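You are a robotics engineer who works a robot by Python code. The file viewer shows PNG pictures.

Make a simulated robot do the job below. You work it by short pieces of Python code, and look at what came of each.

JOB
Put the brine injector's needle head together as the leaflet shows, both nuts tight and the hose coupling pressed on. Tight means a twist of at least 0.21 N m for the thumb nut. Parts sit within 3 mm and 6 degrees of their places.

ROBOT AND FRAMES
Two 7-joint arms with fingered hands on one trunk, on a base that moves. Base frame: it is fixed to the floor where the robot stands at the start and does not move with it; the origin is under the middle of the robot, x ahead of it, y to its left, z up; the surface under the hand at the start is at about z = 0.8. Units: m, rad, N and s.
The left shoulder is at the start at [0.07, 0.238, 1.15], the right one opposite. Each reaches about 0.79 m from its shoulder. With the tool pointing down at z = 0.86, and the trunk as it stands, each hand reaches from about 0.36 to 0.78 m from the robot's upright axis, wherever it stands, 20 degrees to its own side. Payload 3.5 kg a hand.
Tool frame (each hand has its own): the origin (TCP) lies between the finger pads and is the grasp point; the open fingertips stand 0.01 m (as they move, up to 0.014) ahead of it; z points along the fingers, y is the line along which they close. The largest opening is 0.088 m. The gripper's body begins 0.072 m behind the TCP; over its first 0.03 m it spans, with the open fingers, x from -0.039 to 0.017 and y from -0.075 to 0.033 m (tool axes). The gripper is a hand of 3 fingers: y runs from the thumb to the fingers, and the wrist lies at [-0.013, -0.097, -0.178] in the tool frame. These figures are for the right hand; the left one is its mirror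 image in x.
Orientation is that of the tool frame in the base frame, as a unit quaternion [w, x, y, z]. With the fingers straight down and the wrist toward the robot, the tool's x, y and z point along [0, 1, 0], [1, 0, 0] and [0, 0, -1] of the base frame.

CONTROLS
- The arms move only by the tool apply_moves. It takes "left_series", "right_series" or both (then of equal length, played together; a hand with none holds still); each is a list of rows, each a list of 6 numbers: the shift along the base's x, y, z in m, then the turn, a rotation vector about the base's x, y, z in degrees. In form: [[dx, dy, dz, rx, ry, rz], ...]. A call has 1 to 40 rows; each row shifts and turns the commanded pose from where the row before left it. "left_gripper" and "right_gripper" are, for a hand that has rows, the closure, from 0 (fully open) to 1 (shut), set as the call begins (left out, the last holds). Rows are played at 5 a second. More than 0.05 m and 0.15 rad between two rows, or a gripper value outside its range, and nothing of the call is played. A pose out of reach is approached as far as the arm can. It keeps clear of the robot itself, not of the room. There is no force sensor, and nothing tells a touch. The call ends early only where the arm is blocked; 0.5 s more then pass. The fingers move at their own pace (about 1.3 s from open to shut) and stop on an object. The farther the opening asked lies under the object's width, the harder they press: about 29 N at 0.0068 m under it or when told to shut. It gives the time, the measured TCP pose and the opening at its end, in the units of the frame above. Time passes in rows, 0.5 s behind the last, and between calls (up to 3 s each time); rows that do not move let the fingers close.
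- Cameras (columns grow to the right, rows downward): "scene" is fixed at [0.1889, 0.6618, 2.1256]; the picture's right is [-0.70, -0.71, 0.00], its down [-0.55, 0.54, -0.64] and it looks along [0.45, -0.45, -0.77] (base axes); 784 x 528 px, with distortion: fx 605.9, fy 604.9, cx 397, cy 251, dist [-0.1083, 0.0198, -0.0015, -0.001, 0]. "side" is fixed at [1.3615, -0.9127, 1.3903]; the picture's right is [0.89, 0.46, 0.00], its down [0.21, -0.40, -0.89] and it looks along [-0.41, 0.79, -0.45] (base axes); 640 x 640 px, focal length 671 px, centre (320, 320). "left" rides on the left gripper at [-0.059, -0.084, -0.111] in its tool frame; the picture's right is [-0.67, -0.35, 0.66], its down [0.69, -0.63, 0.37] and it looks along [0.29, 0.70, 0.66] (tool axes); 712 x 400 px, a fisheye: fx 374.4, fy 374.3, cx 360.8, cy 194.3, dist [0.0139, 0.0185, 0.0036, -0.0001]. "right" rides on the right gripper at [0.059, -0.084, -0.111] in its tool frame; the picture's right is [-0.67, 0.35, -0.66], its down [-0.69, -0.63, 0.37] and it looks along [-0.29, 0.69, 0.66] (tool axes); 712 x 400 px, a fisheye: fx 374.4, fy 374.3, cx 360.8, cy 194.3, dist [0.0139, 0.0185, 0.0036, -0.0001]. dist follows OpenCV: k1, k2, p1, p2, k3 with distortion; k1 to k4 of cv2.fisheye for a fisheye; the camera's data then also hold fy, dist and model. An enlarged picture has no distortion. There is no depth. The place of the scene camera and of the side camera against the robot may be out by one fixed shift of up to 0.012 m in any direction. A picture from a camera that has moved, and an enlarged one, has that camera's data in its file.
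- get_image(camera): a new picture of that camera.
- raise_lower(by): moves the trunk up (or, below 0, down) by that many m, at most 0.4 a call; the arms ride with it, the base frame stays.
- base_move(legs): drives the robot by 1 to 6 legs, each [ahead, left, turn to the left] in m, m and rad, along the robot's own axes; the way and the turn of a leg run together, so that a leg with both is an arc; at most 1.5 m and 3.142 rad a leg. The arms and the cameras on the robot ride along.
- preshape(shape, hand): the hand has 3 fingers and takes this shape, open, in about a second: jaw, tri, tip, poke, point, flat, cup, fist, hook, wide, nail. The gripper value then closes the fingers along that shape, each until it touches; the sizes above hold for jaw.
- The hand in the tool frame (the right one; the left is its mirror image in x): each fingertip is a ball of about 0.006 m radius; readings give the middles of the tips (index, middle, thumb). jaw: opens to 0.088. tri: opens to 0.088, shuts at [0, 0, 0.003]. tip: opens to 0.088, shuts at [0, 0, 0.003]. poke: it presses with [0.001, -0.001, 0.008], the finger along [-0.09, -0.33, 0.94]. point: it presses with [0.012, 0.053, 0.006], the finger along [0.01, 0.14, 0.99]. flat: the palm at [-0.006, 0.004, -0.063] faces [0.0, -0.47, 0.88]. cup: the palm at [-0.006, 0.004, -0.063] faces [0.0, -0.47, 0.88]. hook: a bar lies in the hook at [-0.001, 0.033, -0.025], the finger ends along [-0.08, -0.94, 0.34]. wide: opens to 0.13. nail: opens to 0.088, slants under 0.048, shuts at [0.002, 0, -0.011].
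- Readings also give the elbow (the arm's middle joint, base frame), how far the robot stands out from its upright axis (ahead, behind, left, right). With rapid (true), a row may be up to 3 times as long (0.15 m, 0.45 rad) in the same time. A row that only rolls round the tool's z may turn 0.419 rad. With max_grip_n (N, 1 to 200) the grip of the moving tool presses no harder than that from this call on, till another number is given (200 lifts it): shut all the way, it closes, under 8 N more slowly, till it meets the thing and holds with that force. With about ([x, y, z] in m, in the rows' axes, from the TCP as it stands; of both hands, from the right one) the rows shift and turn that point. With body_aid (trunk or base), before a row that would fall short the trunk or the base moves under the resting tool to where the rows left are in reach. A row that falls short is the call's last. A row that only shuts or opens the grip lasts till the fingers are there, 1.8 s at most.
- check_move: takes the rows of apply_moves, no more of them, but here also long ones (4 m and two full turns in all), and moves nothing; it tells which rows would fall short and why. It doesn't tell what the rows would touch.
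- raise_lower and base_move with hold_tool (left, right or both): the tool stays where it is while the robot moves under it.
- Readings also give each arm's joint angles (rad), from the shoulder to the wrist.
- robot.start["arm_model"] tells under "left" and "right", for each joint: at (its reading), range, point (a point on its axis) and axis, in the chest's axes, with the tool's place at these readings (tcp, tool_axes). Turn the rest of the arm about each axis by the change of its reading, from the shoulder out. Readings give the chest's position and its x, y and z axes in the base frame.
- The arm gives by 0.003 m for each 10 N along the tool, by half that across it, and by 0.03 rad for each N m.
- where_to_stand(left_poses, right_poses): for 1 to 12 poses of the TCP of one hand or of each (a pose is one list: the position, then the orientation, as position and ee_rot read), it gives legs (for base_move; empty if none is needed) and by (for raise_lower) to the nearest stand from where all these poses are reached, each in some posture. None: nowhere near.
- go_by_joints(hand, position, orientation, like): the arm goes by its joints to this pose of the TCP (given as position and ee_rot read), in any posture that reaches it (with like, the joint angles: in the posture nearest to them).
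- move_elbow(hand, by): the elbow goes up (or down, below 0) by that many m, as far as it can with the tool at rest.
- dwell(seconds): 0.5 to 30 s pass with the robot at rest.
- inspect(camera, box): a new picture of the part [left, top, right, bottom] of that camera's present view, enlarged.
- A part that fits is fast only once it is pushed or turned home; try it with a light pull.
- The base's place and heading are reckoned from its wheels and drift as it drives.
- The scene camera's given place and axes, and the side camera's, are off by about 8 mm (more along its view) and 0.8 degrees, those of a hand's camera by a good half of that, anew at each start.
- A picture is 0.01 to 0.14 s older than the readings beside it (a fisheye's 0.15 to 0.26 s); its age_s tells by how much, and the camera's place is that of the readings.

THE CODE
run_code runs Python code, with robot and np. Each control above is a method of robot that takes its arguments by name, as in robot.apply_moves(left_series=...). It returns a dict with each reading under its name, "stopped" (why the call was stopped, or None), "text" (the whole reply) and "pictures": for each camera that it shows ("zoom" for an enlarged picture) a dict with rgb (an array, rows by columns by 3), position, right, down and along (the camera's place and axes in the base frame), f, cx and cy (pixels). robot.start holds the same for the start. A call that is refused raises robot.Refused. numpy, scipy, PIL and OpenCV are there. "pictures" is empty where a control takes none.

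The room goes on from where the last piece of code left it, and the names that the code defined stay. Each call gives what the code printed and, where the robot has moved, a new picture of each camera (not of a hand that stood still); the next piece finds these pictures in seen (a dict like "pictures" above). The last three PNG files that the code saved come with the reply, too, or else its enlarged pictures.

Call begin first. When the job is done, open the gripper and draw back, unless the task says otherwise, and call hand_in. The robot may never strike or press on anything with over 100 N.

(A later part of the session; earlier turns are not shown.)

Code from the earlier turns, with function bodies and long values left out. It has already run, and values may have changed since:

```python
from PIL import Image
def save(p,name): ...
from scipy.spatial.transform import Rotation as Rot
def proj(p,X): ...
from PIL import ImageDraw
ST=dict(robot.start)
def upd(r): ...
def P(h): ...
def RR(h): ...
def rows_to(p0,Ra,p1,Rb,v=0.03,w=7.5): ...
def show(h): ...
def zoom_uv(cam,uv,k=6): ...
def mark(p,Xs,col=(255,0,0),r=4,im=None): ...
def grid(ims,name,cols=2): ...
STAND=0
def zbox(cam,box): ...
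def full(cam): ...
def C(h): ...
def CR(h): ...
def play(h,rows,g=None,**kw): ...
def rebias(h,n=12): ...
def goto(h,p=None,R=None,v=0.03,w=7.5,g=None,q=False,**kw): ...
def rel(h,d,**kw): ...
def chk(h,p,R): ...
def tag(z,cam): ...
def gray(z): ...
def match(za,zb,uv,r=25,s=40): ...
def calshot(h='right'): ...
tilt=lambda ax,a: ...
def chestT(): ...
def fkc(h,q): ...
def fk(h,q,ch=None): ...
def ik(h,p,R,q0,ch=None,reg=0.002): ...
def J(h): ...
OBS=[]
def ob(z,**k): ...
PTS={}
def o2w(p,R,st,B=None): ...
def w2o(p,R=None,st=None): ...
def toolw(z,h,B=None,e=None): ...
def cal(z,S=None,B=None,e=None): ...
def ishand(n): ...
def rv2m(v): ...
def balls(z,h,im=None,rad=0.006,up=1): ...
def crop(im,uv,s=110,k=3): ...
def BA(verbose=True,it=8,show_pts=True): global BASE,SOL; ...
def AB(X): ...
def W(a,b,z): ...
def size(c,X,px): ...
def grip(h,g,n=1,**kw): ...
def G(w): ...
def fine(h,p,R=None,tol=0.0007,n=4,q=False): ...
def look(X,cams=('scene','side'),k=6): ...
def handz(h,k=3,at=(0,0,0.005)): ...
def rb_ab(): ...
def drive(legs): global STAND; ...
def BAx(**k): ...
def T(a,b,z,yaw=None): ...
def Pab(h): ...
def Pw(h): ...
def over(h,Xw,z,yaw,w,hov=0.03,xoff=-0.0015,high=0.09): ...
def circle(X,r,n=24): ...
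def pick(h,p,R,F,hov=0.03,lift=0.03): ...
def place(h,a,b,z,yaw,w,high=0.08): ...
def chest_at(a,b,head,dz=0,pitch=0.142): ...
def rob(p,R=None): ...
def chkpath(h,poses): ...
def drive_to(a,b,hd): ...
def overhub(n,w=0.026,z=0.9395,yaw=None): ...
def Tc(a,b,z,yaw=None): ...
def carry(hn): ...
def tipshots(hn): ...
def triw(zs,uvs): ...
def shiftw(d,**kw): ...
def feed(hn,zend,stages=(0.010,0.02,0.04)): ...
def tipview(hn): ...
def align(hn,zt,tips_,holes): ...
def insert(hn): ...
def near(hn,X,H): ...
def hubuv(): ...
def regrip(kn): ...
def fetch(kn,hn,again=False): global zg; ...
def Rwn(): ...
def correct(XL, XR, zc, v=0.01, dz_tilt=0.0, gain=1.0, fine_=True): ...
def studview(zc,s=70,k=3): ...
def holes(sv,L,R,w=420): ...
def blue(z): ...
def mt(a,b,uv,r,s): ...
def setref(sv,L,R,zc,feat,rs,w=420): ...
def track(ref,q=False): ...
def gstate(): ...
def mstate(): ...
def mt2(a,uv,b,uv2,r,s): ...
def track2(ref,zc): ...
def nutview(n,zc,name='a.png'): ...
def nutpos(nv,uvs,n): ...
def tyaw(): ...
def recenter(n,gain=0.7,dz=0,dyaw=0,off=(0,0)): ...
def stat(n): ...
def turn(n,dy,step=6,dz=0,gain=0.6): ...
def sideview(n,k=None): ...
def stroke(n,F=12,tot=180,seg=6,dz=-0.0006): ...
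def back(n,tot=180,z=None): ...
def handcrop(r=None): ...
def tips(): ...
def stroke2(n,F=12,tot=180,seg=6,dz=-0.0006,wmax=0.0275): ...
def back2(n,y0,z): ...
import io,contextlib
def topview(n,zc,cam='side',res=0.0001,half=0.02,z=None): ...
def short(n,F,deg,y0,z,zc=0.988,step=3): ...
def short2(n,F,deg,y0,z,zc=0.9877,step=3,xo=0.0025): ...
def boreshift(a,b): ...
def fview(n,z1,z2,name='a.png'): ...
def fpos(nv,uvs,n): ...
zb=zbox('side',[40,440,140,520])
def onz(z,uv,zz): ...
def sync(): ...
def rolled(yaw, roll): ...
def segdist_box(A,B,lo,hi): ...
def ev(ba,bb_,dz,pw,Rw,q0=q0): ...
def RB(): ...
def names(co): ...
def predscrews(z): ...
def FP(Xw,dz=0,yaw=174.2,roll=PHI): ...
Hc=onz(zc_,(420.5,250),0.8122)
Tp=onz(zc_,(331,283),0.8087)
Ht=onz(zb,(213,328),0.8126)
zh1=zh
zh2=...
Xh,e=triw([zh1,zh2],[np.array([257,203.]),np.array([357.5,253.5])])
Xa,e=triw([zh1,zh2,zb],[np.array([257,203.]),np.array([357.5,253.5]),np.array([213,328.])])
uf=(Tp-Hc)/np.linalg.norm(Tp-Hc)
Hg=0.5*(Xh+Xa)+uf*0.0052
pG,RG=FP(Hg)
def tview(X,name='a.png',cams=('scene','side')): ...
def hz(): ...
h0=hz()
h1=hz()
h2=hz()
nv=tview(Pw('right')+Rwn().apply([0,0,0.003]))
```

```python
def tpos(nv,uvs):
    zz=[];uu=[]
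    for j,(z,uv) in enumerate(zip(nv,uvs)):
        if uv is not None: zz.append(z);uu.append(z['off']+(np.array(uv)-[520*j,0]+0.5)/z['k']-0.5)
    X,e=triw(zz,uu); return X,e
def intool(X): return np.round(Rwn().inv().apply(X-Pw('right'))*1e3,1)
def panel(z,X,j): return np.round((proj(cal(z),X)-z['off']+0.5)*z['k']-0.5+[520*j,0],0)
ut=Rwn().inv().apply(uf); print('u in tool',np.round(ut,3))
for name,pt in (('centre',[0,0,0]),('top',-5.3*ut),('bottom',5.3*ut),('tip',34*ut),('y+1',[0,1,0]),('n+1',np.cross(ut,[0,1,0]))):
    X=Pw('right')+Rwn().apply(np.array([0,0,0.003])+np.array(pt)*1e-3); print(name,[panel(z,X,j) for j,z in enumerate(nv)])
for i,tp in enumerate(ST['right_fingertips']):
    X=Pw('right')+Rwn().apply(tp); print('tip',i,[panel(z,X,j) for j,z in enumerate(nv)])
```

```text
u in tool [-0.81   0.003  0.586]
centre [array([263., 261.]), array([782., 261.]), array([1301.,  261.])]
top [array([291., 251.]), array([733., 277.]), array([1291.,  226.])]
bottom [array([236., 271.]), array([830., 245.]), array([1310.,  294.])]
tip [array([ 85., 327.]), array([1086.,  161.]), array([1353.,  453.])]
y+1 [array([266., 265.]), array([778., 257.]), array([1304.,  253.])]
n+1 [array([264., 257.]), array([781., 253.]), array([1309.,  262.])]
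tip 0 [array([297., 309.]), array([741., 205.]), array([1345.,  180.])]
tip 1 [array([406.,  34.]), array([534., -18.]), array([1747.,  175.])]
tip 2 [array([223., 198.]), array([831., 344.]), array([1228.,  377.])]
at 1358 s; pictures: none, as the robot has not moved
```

```python
def dotc(z):
    a=np.asarray(z['rgb']).astype(int); g=(a[...,1]>a[...,0]*1.35)&(a[...,1]>a[...,2]*1.2)&(a[...,1]>35)
    from scipy import ndimage as ni
    g=ni.binary_closing(g,iterations=2); f=ni.binary_fill_holes(g)&~g; l,n=ni.label(f)
    if n==0: return None
    k=1+np.argmax(ni.sum(f,l,range(1,n+1))); return np.round(ni.center_of_mass(l==k)[::-1],1),int((l==k).sum())
print([dotc(z) for z in (h0,h1,h2)])
hs=[]
for i in range(3):
    upd(robot.dwell(seconds=5)); hs.append(hz()); print(ST['time_s'],ST['right_width'],ST['right_fingertips'],dotc(hs[-1]))
grid([Image.fromarray(np.asarray(z['rgb']).astype('uint8')).crop((96,96,616,616)).point(lambda v:int(255*(v/255)**0.7)) for z in hs],'b.png',3)
```

```text
[(array([356.2, 305.5]), 6618), (array([355.9, 305.6]), 6633), (array([352.5, 301.2]), 6468)]
1362.7 0.0142 [[-0.0002, 0.012, 0.0029], [-0.0071, -0.0017, -0.0475], [0.0011, -0.0159, 0.0031]] (array([351.4, 302.5]), 6501)
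1367.7 0.0144 [[-0.0002, 0.012, 0.0029], [-0.0071, -0.0017, -0.0475], [0.0011, -0.0159, 0.0031]] (array([352. , 303.1]), 6555)
1372.7 0.014 [[-0.0002, 0.012, 0.0029], [-0.0071, -0.0017, -0.0475], [0.0011, -0.0159, 0.0031]] (array([351.4, 303.5]), 6578)
at 1373 s; pictures: scene, side, b.png
```

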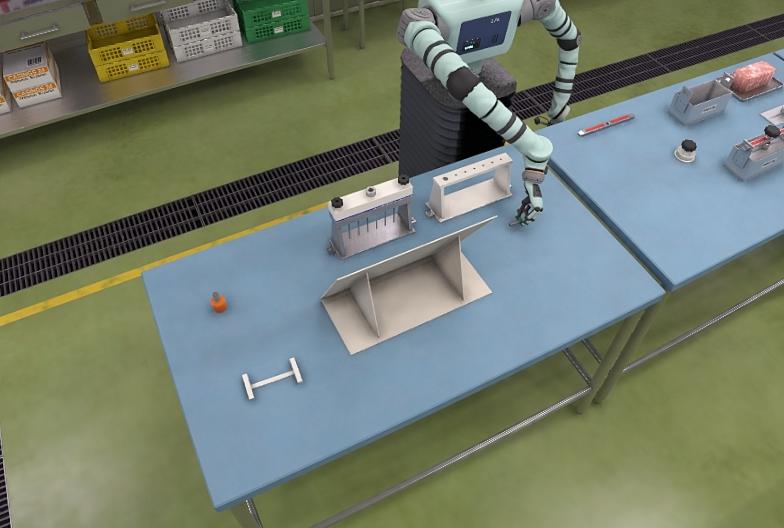

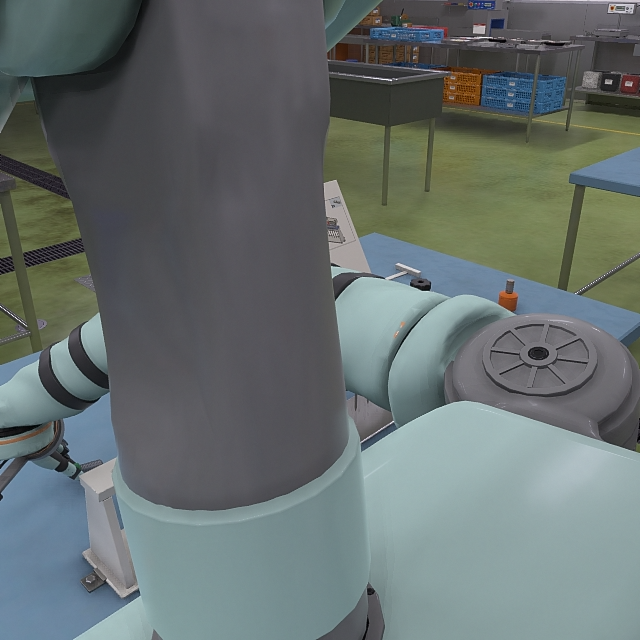

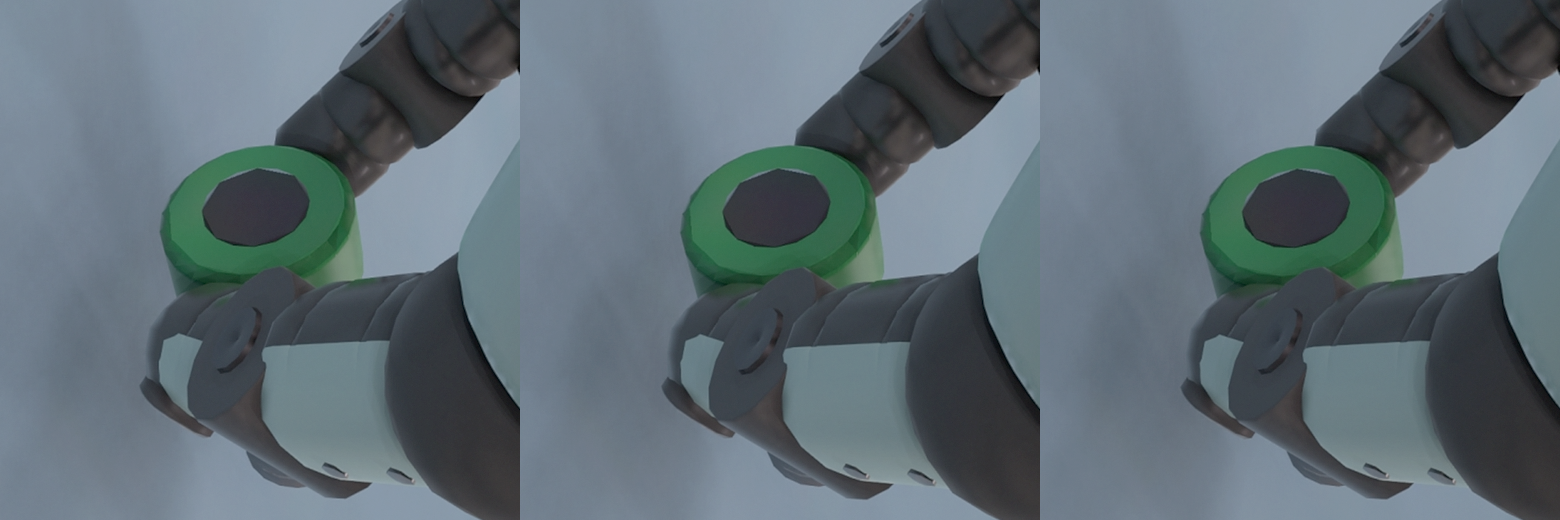

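```python
ROLL=-np.degrees(np.arctan2(0.81,0.586)); print(ROLL, AB(rolled(190,ROLL).apply(ut)))
a0,b0,h0_=rb_ab()
def relp(da,db,z,yaw,roll):   # offsets from the base
    return w2o(W(a0+da,b0+db,z),rolled(yaw,roll))
for yaw,db in ((180,0.02),(190,0.02),(200,0.02),(190,0.1),(200,-0.05),(210,-0.05),(180,0.1)):
    path=[FP(Hg,0.15),relp(-0.56,0.1,1.05,178,20),relp(-0.54,db,1.05,yaw,-15),relp(-0.54,db,1.05,yaw,ROLL),relp(-0.54,db,0.99,yaw,ROLL)]
    q=np.array(J('right')); ch=chest_at(a0,b0,h0_)
    for rl in np.linspace(30,ROLL,8):
        q,e=ik('right',W(a0-0.54,b0+db,1.02),rolled(yaw,rl),q,ch)
    print(yaw,db,chkpath('right',path).split('\n')[0][:200],np.round(q,2),round(e,4))
```

```text
-54.11588683285603 [-0.0029 -0.0008 -1.    ]
180 0.02 every row is in reach [ 1.34  1.02 -1.19  1.93 -2.45  0.63 -1.42] 0.0
190 0.02 every row is in reach [ 1.37  1.02 -1.22  1.81 -1.92  0.48 -1.93] 0.0
200 0.02 every row is in reach [ 1.31  0.95 -1.1   1.67 -1.47  0.61 -2.58] 0.0
190 0.1 every row is in reach [ 1.31  1.22 -1.21  1.82 -1.42  0.43 -2.42] 0.0
200 -0.05 every row is in reach [ 1.35  0.77 -1.09  1.61 -1.74  0.63 -2.34] 0.0
210 -0.05 every row is in reach [ 1.34  0.7  -1.02  1.45 -1.45  0.8  -2.83] 0.0
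180 0.1 every row is in reach [ 1.39  1.26 -1.33  1.95 -2.13  0.37 -1.56] 0.0
at 1373 s; pictures: scene, side
```

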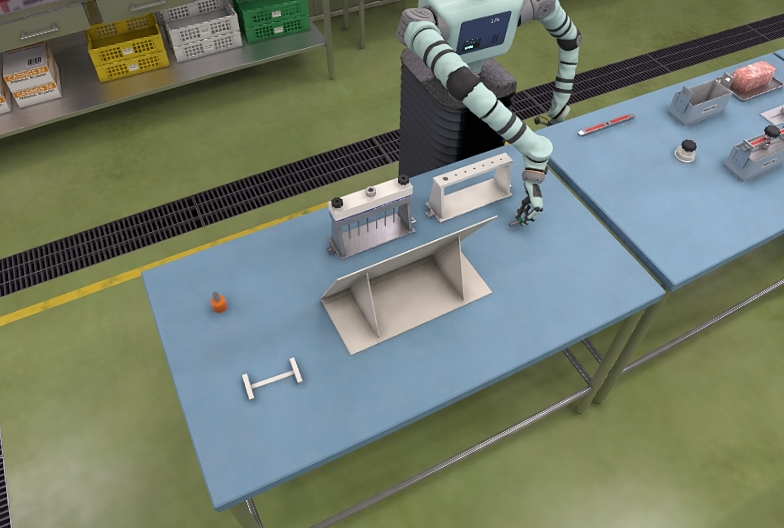

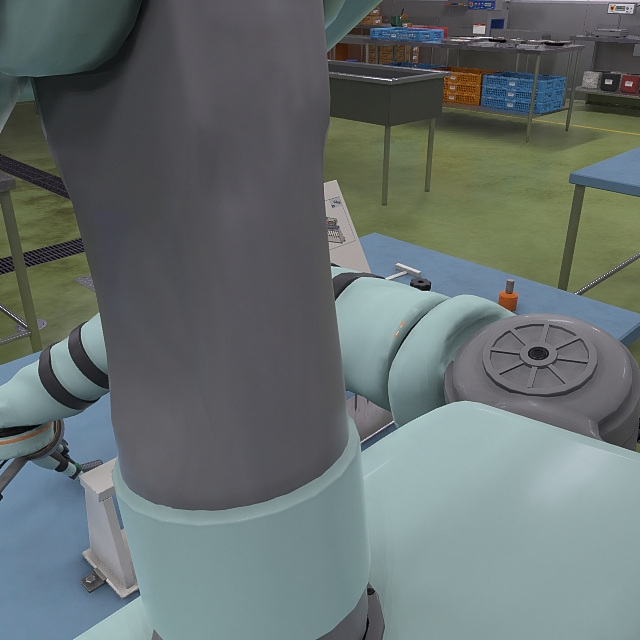

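```python
def held(tag_=''):
    z=hz(); print(tag_,ST['time_s'],ST['right_width'],dotc(z),np.round(J('right'),2)); assert ST['right_width']>0.011; return z
goto('right',*FP(Hg,0.15),v=0.015,q=True); held('up')
goto('right',*relp(-0.56,0.08,1.06,178,15),v=0.015,w=4,q=True); held('mid')
goto('right',*relp(-0.54,-0.02,1.06,185,ROLL),v=0.012,w=4,q=True); z=held('rolled')
print(Pab('right'))
nv=tview(Pw('right')+[0,0,-0.015],cams=('scene',))
```

```text
up 1375.3 0.0147 (array([352.4, 303.4]), 6555) [ 1.98  0.61 -1.99  1.27 -2.3   1.44 -2.44]
mid 1378.3 0.0147 (array([350.7, 302.8]), 6431) [ 2.2   0.74 -1.81  1.66 -2.19  1.53 -2.26]
rolled 1382.2 0.0147 (array([348.9, 302.4]), 6423) [ 1.48  0.95 -1.2   1.87 -2.26  0.66 -1.55]
[ 0.9911 -0.3925  1.0622]
at 1382 s; pictures: scene, right, side, a.png
```

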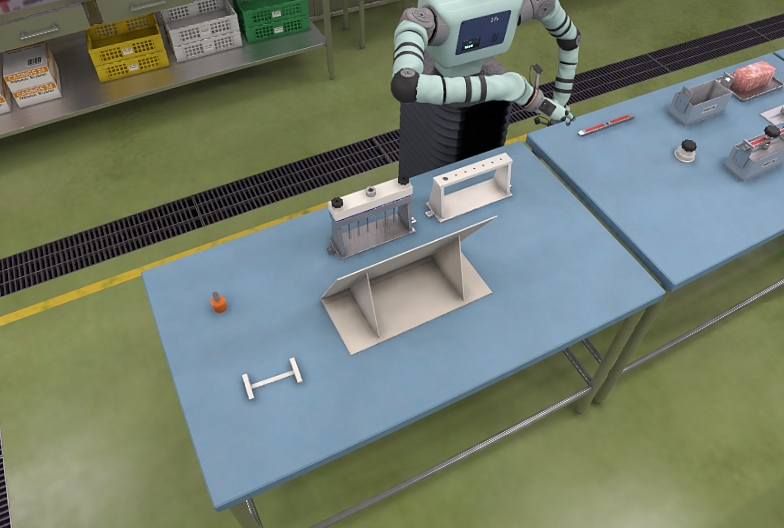

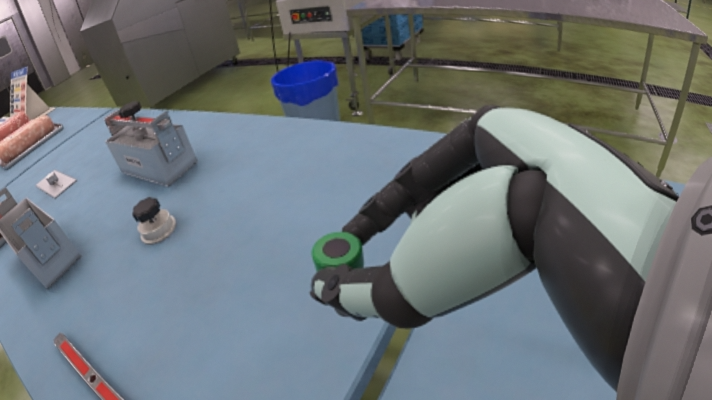

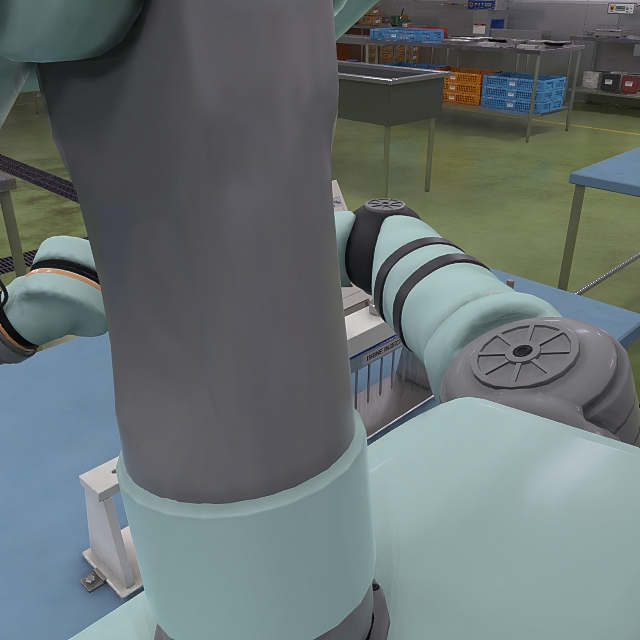

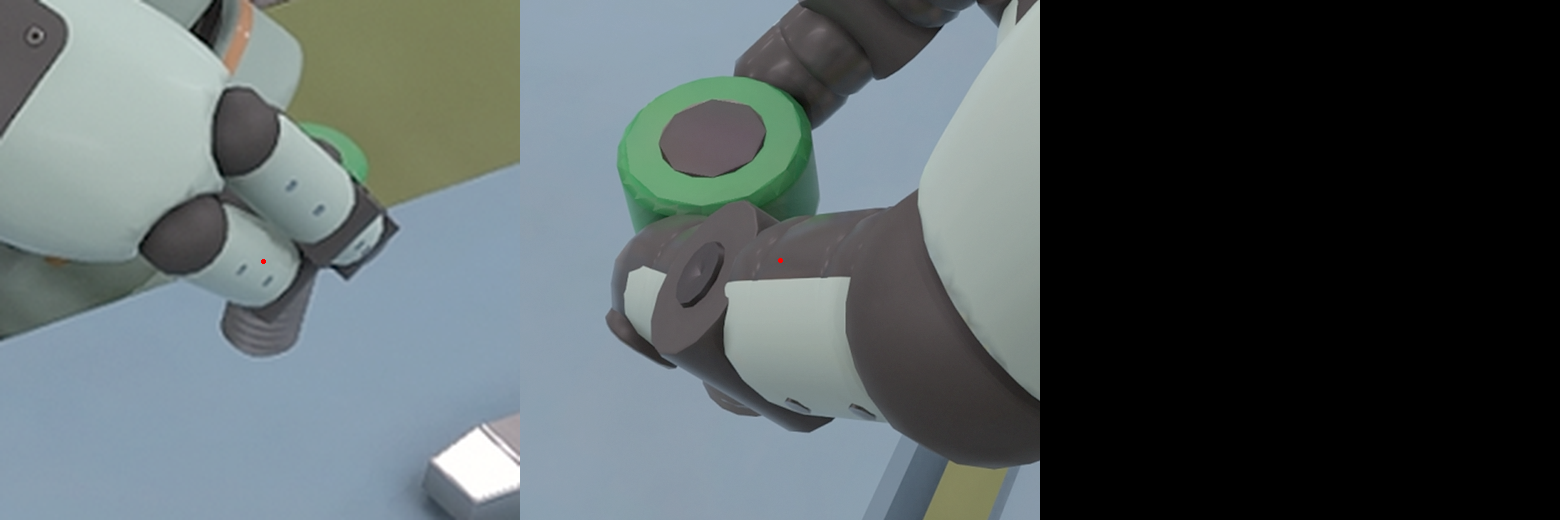

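```python
print(AB(o2w(np.array(ST['right_elbow']),None,STAND)[0]))
drive_to(1.58,0.222,180); held('driven'); print(Pab('right'))
zs=look(Pw('right')+[0.01,0.03,0.02])
print([predscrews(z) for z in zs])
grid([Image.fromarray(np.asarray(z['rgb']).astype('uint8')) for z in zs],'a.png',2)
```

```text
[1.2019 0.0237 1.1569]
robot [ 1.6247 -0.2602  2.84  ] ab [  1.5837   0.2368 178.7012] out [0.58, 0.26, 0.529, 0.45] w 0.0706 0.0147 t 1385.8 | 
driven 1385.8 0.0147 (array([348.8, 302.4]), 6388) [ 1.48  0.95 -1.19  1.88 -2.27  0.66 -1.55]
[1.0443 0.2168 1.0606]
[{'sA': array([300.5, 236.1]), 'sB': array([274.1, 284.7]), 'sC': array([245.9, 192.7]), 'sD': array([215.3, 242.7])}, {'sA': array([423.3, 103.8]), 'sB': array([450.6, 177.7]), 'sC': array([551.8,  86.5]), 'sD': array([576.5, 146.4])}]
at 1386 s; pictures: scene, right, left, side, a.png
```

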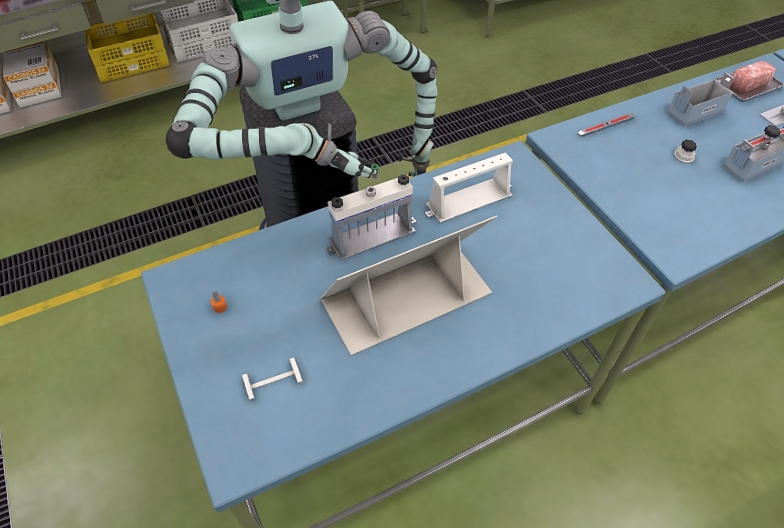

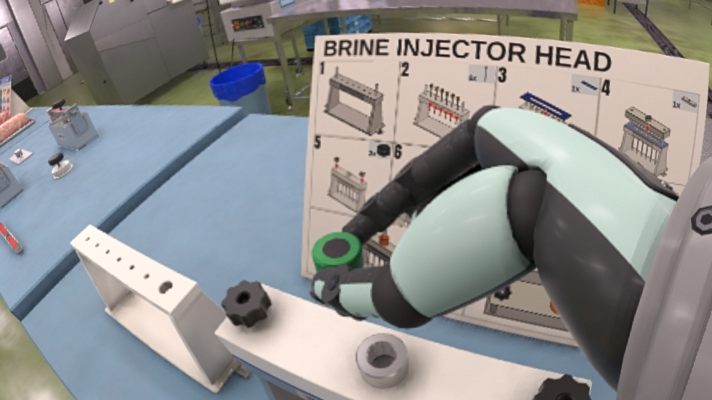

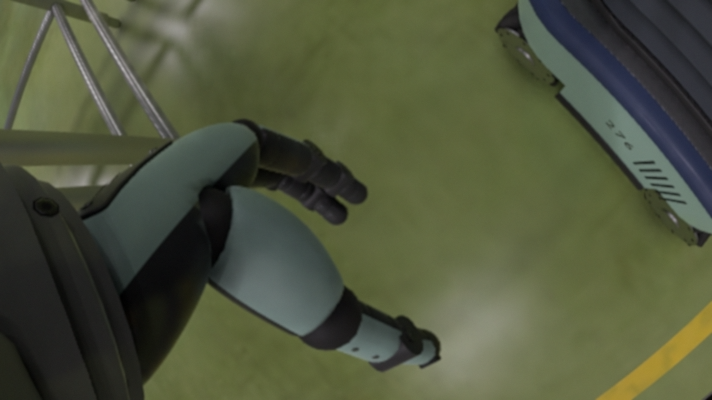

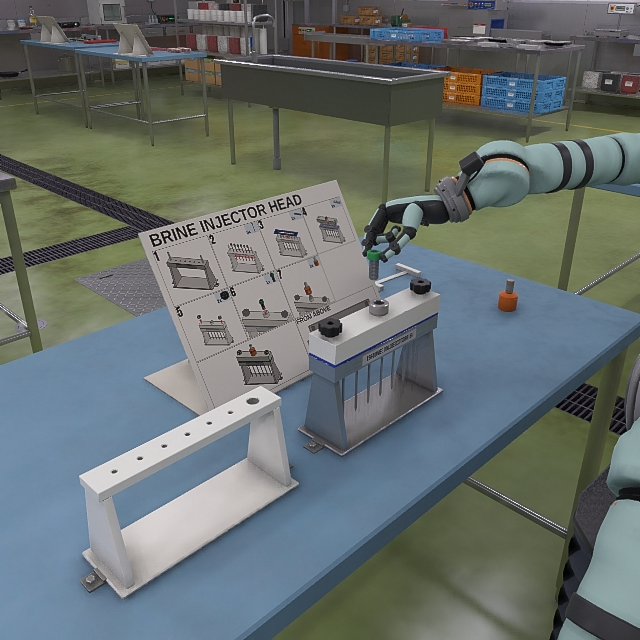

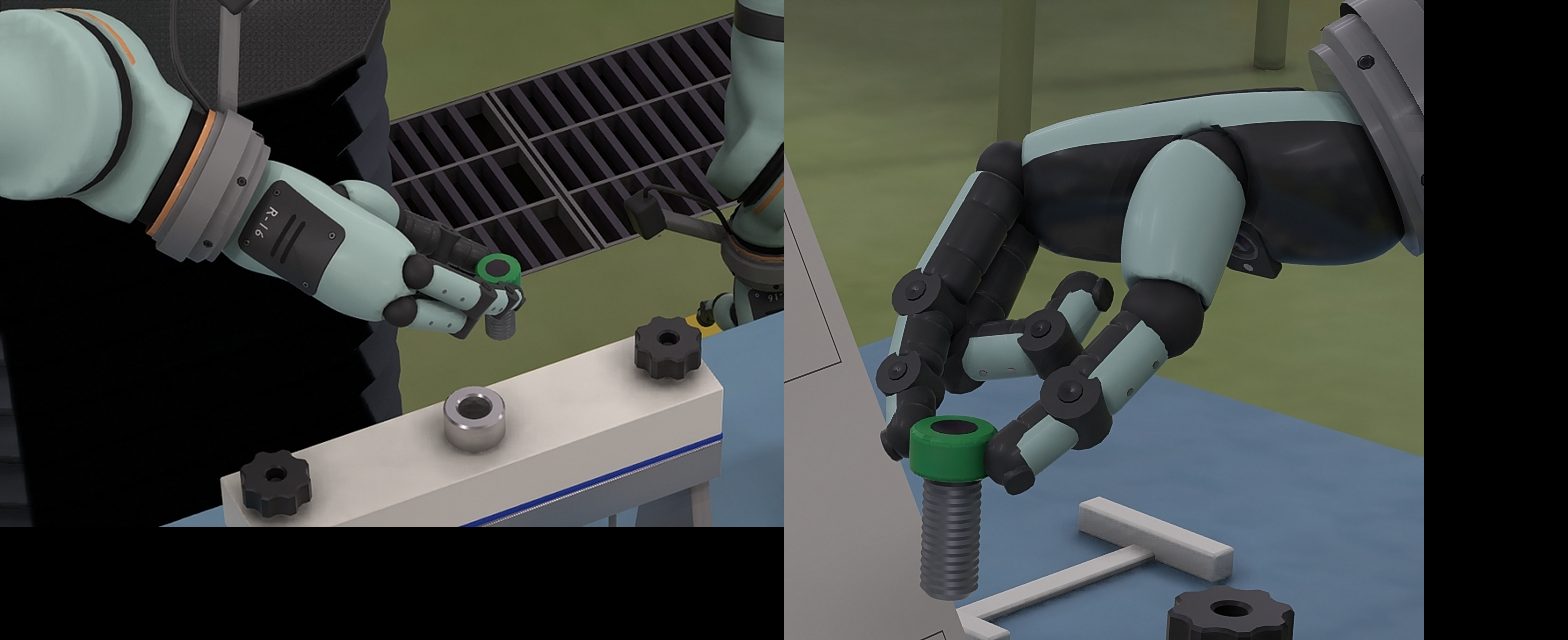

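```python
ob(zs[0],sA=(332,235),sB=(305.5,285),sC=(276,192),sD=(247,243))
zq=look(PTS['bC']+[0,0,0.03]); zh=tag(zbox('right',[335,310,425,400]),'right')
print([np.round(proj(cal(z),PTS['bC']),1) for z in zq+[zh]], [n for _,n,_ in OBS if n=='bC'])
grid([Image.fromarray(np.asarray(z['rgb']).astype('uint8')) for z in zq],'a.png',2); save(zh,'b.png')
```

```text
[array([394.6, 313.3]), array([316.5, 435.6]), array([262.2, 217.1])] ['bC', 'bC', 'bC', 'bC']
at 1386 s; pictures: a.png, b.png
```

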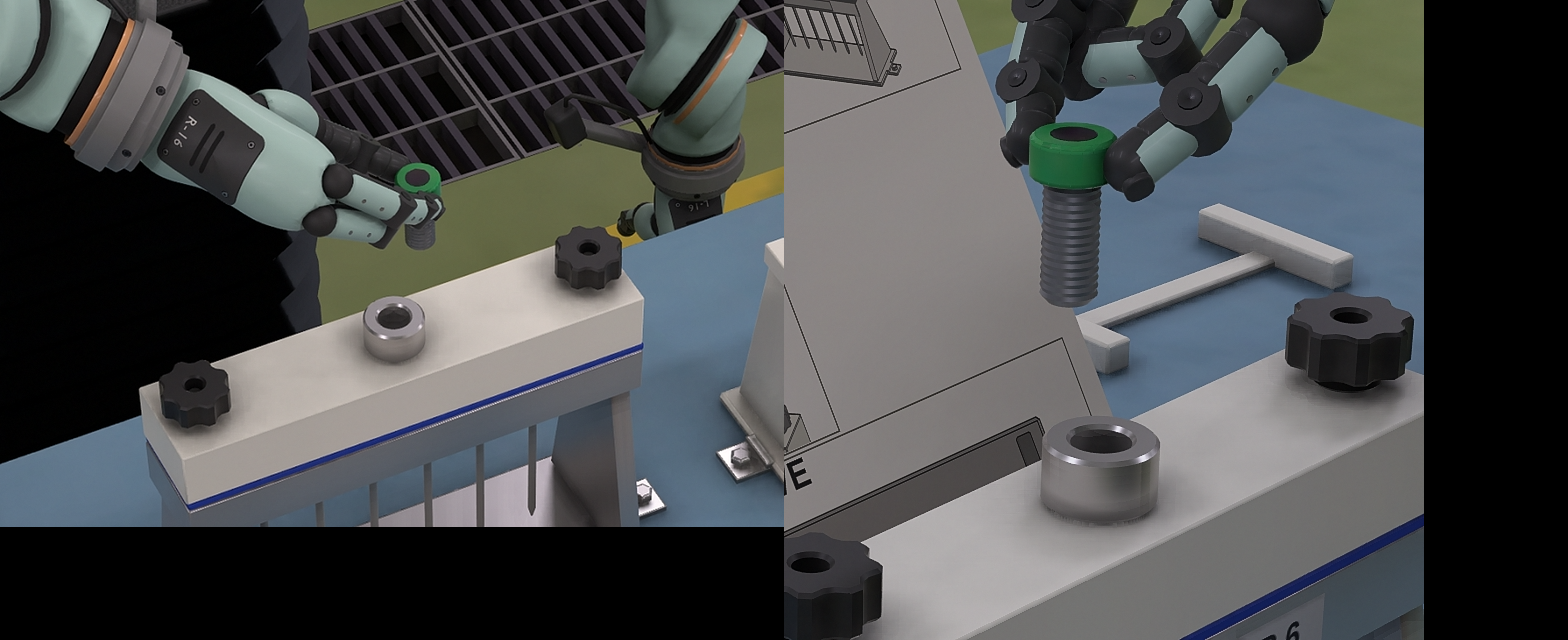

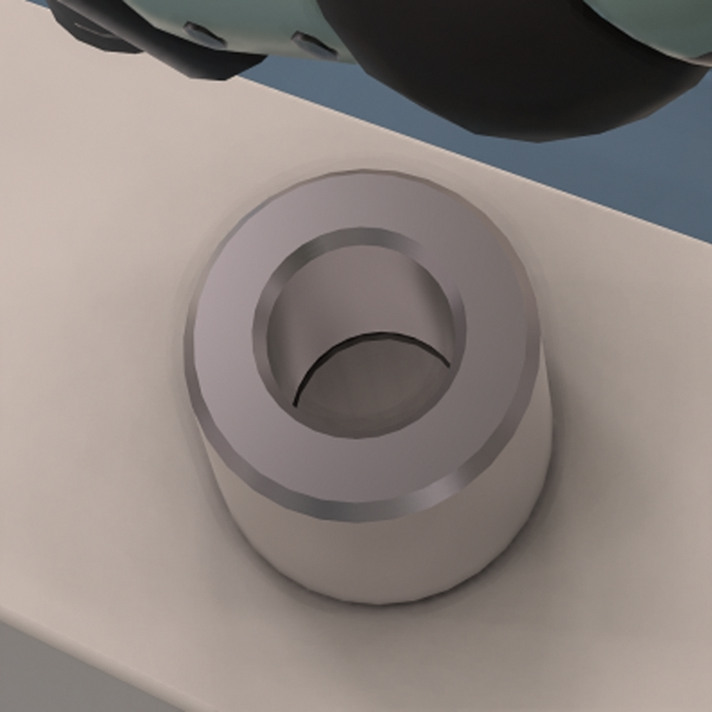

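```python
ob(zh,bC=(359,333))
buf=io.StringIO()
with contextlib.redirect_stdout(buf): BAx(verbose=False)
print(buf.getvalue().split('\n')[0],buf.getvalue().split('\n')[-2],rb_ab(),Pab('right'),AB(PTS['bC']))
zt_=hz(); dc=dotc(zt_)[0]
Xt,e=triw(zq+[zt_],[np.array([418,177.]),np.array([289,133.5]),dc]); print('top',np.round(AB(Xt-PTS['bC'])*1e3,1),e,intool(Xt))
Xt2,e=triw(zq,[np.array([418,177.]),np.array([289,133.5])]); print('top fixed',np.round(AB(Xt2-PTS['bC'])*1e3,1),e)
Xb,e=triw(zq,[np.array([421,239.]),np.array([284.5,298.])]); print('tip',np.round(AB(Xb-PTS['bC'])*1e3,1),e,intool(Xb))
grid([Image.fromarray(np.asarray(zq[0]['rgb']).astype('uint8')).crop((368,150,468,270)).resize((500,600),Image.LANCZOS),Image.fromarray(np.asarray(zq[1]['rgb']).astype('uint8')).crop((190,100,390,340)).resize((500,600),Image.LANCZOS)],'a.png',2)
```

```text
rms px 0.5948188146503356 pose rms [0.3689 0.363  0.4126 0.8501 0.6083 1.0007] BASE 23 [-51.9429  -2.1078 -23.1743] sd [ 2.2  5.9 10.7] [  1.5779   0.2297 179.1423] [1.0387 0.2055 1.0606] [1.0424 0.2127 0.9871]
top [ -2.5 -11.3  78.2] [0.0005, 0.0001, 0.0005] [ 6.3 -0.8  0.7]
top fixed [ -2.4 -11.7  78.4] [0.0001, 0.0001]
tip [ -0.1 -13.6  39.3] [0.0, 0.0] [-23.8  -2.9  25.5]
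at 1386 s; pictures: a.png
```

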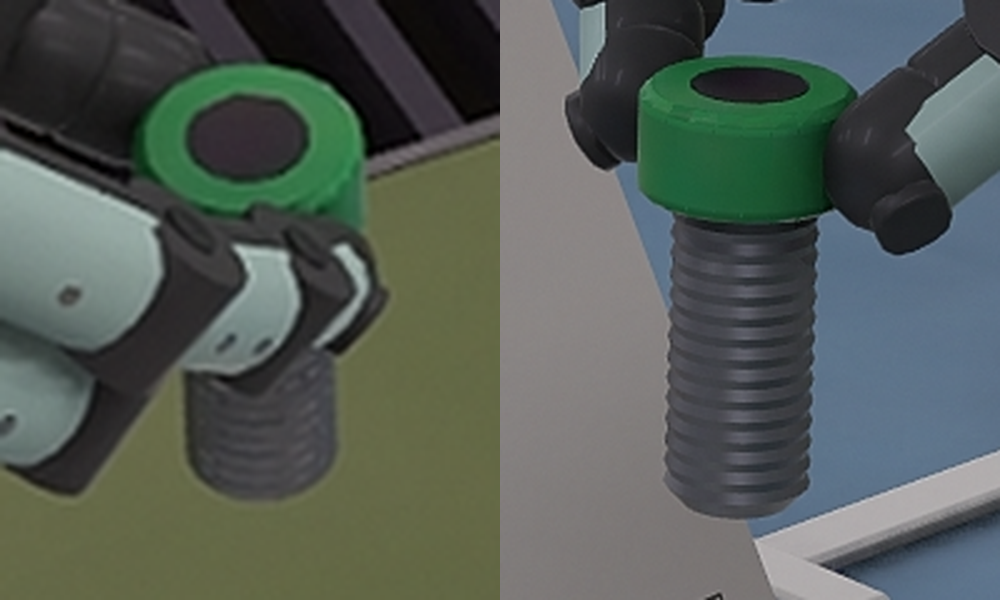

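```python
dv=W(0.0020,-0.00175,-0.039)-W(0,0,0); dv/=np.linalg.norm(dv)
tipw=Xt2+dv*0.0395
TIP=Rwn().inv().apply(tipw-Pw('right')); AXT=Rwn().inv().apply(dv)
def alignpose(h,target=None):
    dv=Rwn().apply(AXT); ax=np.cross(dv,[0,0,-1]); Rn=Rot.from_rotvec(ax)*Rwn()
    tg=(PTS['bC'] if target is None else target)+[0,0,h]
    return w2o(tg-Rn.apply(TIP),Rn)
p,R=alignpose(0.025); goto('right',p,R,v=0.006,w=1.5,q=True)
p,R=alignpose(0.007); goto('right',p,R,v=0.005,q=True); fine('right',p,R,n=3); held()
def sview(h,name='a.png'):
    X=PTS['bC']+[0,0,0.018]; zs=look(X); ims=[]
    for z,s in zip(zs,(80,150)):
        c=cal(z);uv=proj(c,X);z['off']=np.array([int(uv[0])-s,int(uv[1])-s]);z['k']=390/s
        im=Image.fromarray(np.asarray(z['rgb']).astype('uint8')).crop((*z['off'],*(z['off']+2*s))).point(lambda v:int(255*(v/255)**0.7)).resize((780,780),Image.LANCZOS)
        dr=ImageDraw.Draw(im)
        def px(X): return tuple((proj(c,X)-z['off']+0.5)*z['k']-0.5)
        for zz,rr in ((h+0.0395,0.0053),(h+0.0015,0.0066)):
            for t in np.linspace(0,2*np.pi,24,endpoint=False):
                u,v=px(PTS['bC']+[rr*np.cos(t),rr*np.sin(t),zz]); dr.ellipse([u-1,v-1,u+1,v+1],fill=(255,0,0))
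        ims.append(im)
    grid(ims,name,2); return zs
def tipnow(): return np.round(AB(Pw('right')+Rwn().apply(TIP)-PTS['bC'])*1e3,1)
print(tipnow()); sv=sview(tipnow()[2]*1e-3)
```

```text
fine right [-0.7 -0.   1. ] iters 2
 1389.5 0.0147 (array([348.3, 302.2]), 6410) [ 1.41  0.96 -1.21  1.91 -2.42  0.66 -1.52]
[-0.8 -0.1  8. ]
at 1390 s; pictures: scene, right, side, a.png
```

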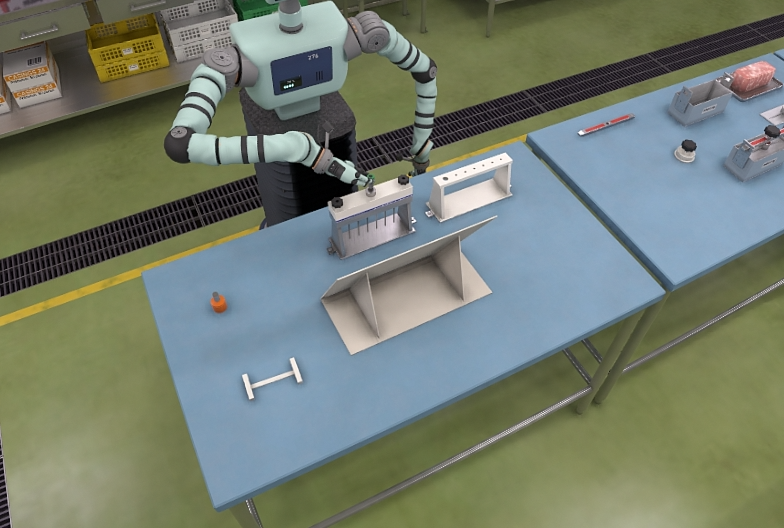

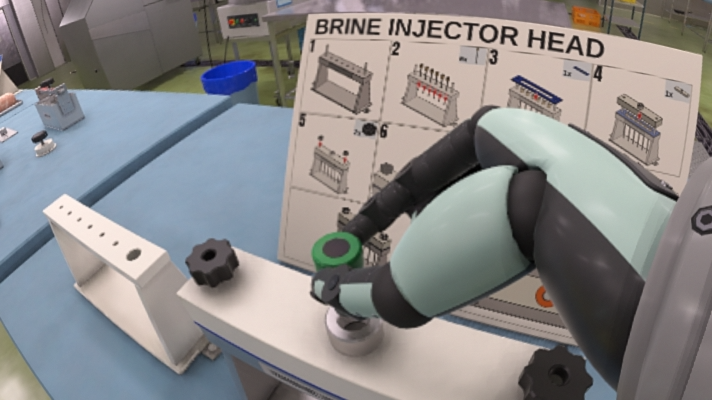

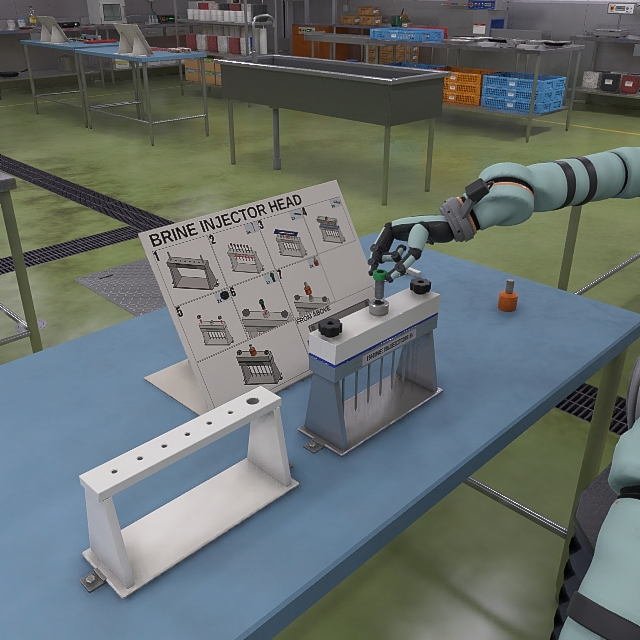

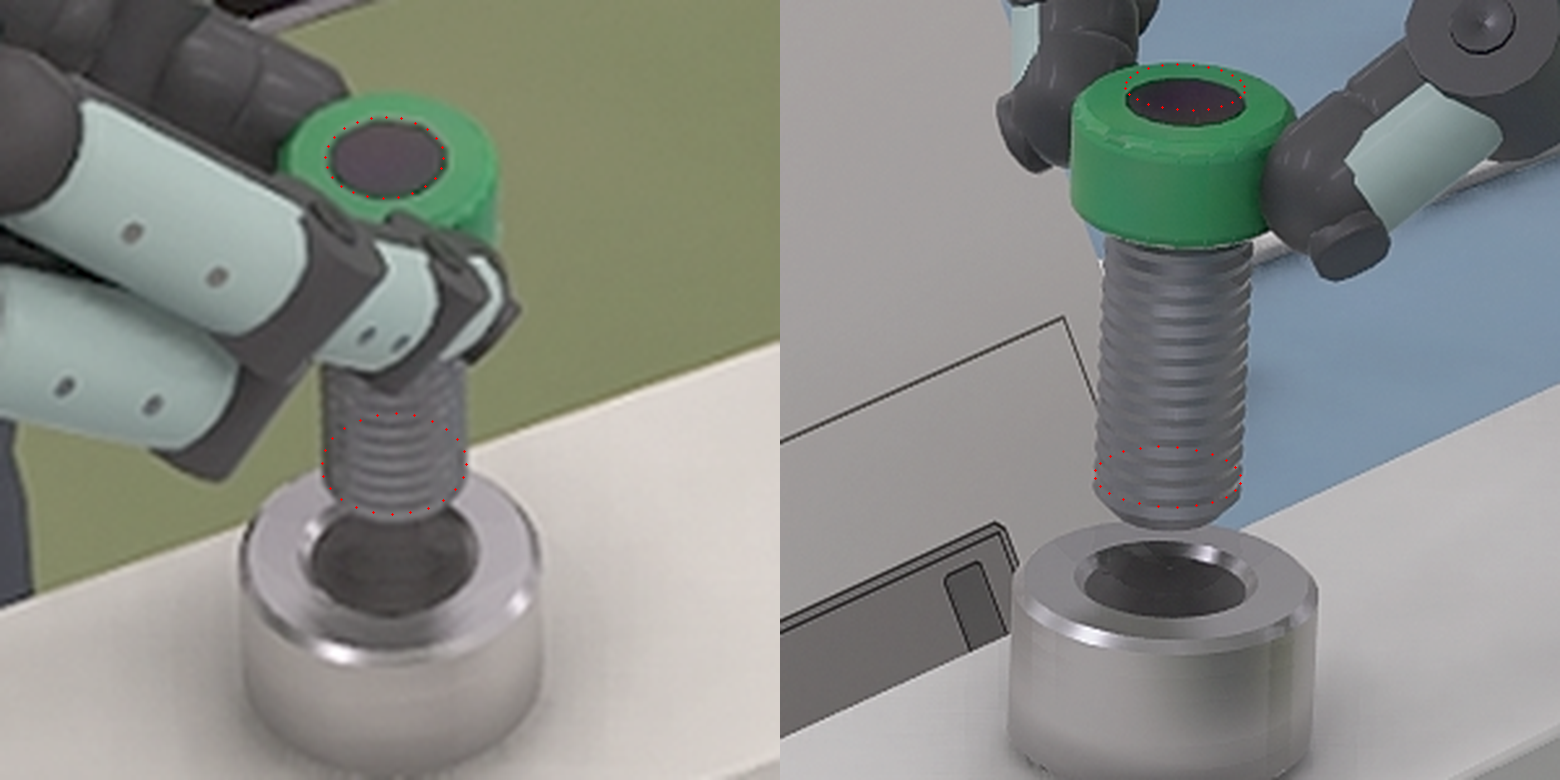

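```python
dw=W(-0.00055,0.00068,-0.005)-W(0,0,0)
shiftw(dw,v=0.003); print(tipnow())
rel('right',[0,0,-0.006],v=0.002,q=True); print(tipnow()); held()
sv=sview(tipnow()[2]*1e-3-0.001)
```

```text
[-0.6  0.3  2.5]
[ 1.7  0.  -4. ]
 1391.4 0.0146 (array([338.7, 302.7]), 6477) [ 1.38  0.95 -1.21  1.91 -2.44  0.65 -1.52]
at 1391 s; pictures: scene, right, side, a.png
```

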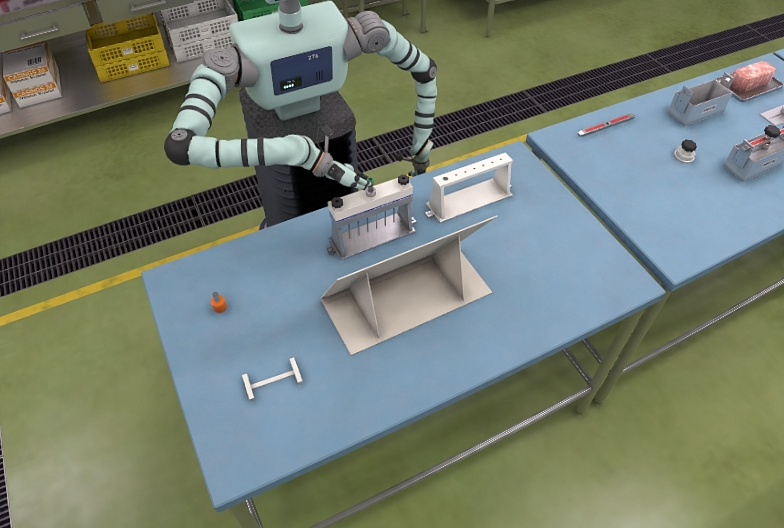

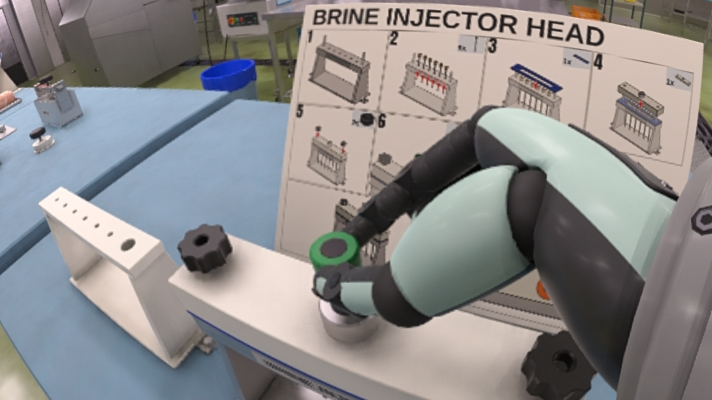

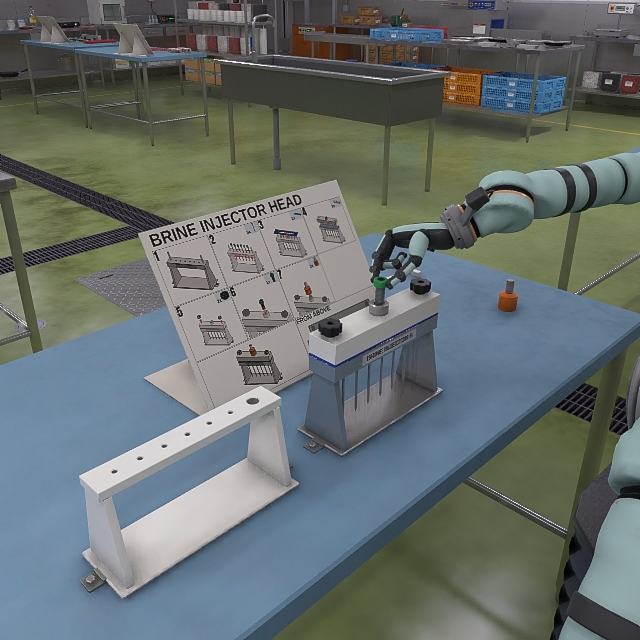

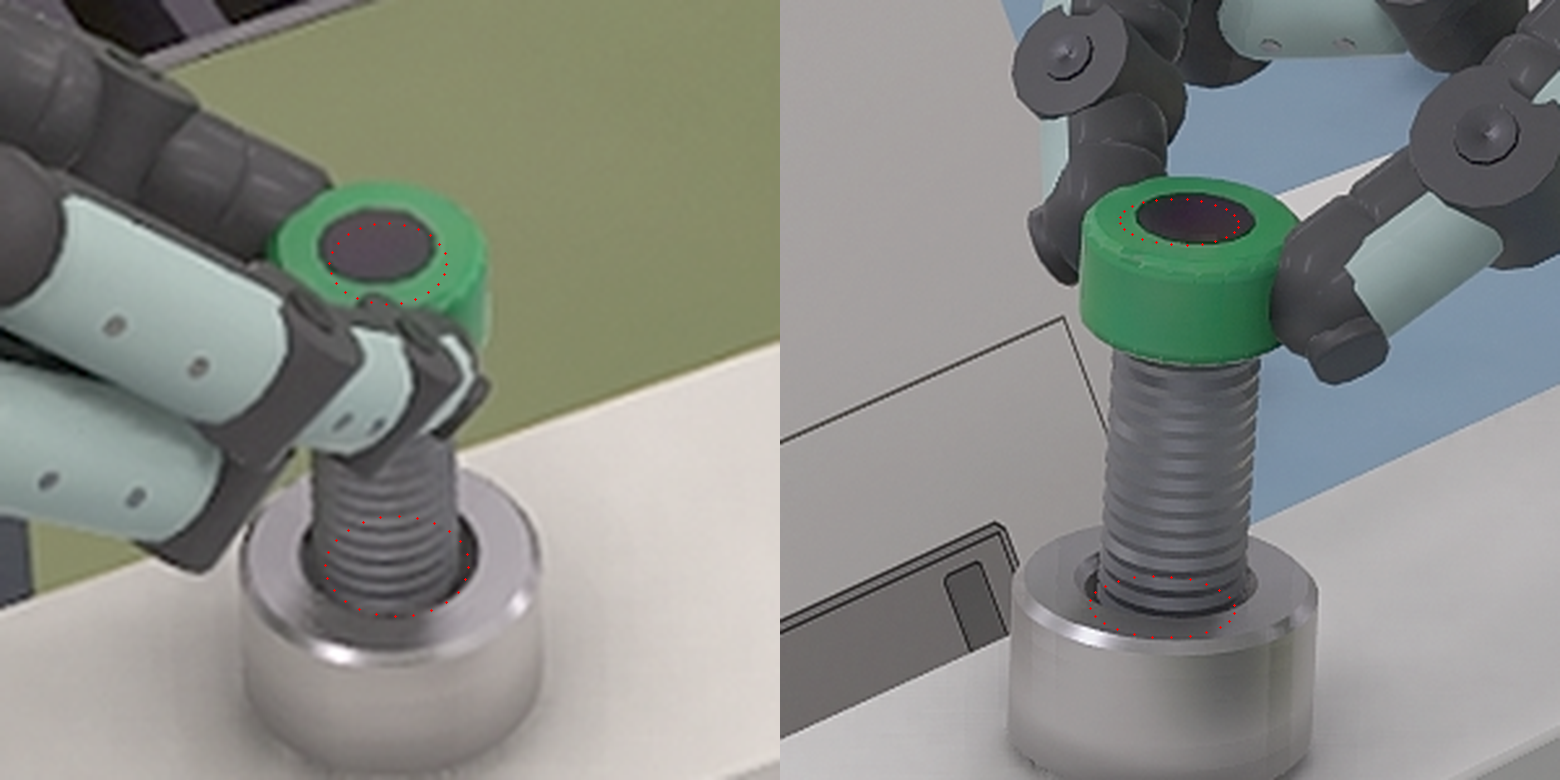

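```python
shiftw(W(-0.0016,0.0002,-0.001)-W(0,0,0),v=0.003); print(tipnow())
rel('right',[0,0,-0.009],v=0.002,q=True); print(tipnow()); held()
sv=sview(tipnow()[2]*1e-3-0.0003)
```

```text
[-1.7  0.5 -3.9]
[ -0.7   1.2 -14.4]
 1393.2 0.0142 (array([337.1, 300.7]), 6351) [ 1.36  0.94 -1.21  1.89 -2.46  0.63 -1.52]
at 1393 s; pictures: scene, right, side, a.png
```

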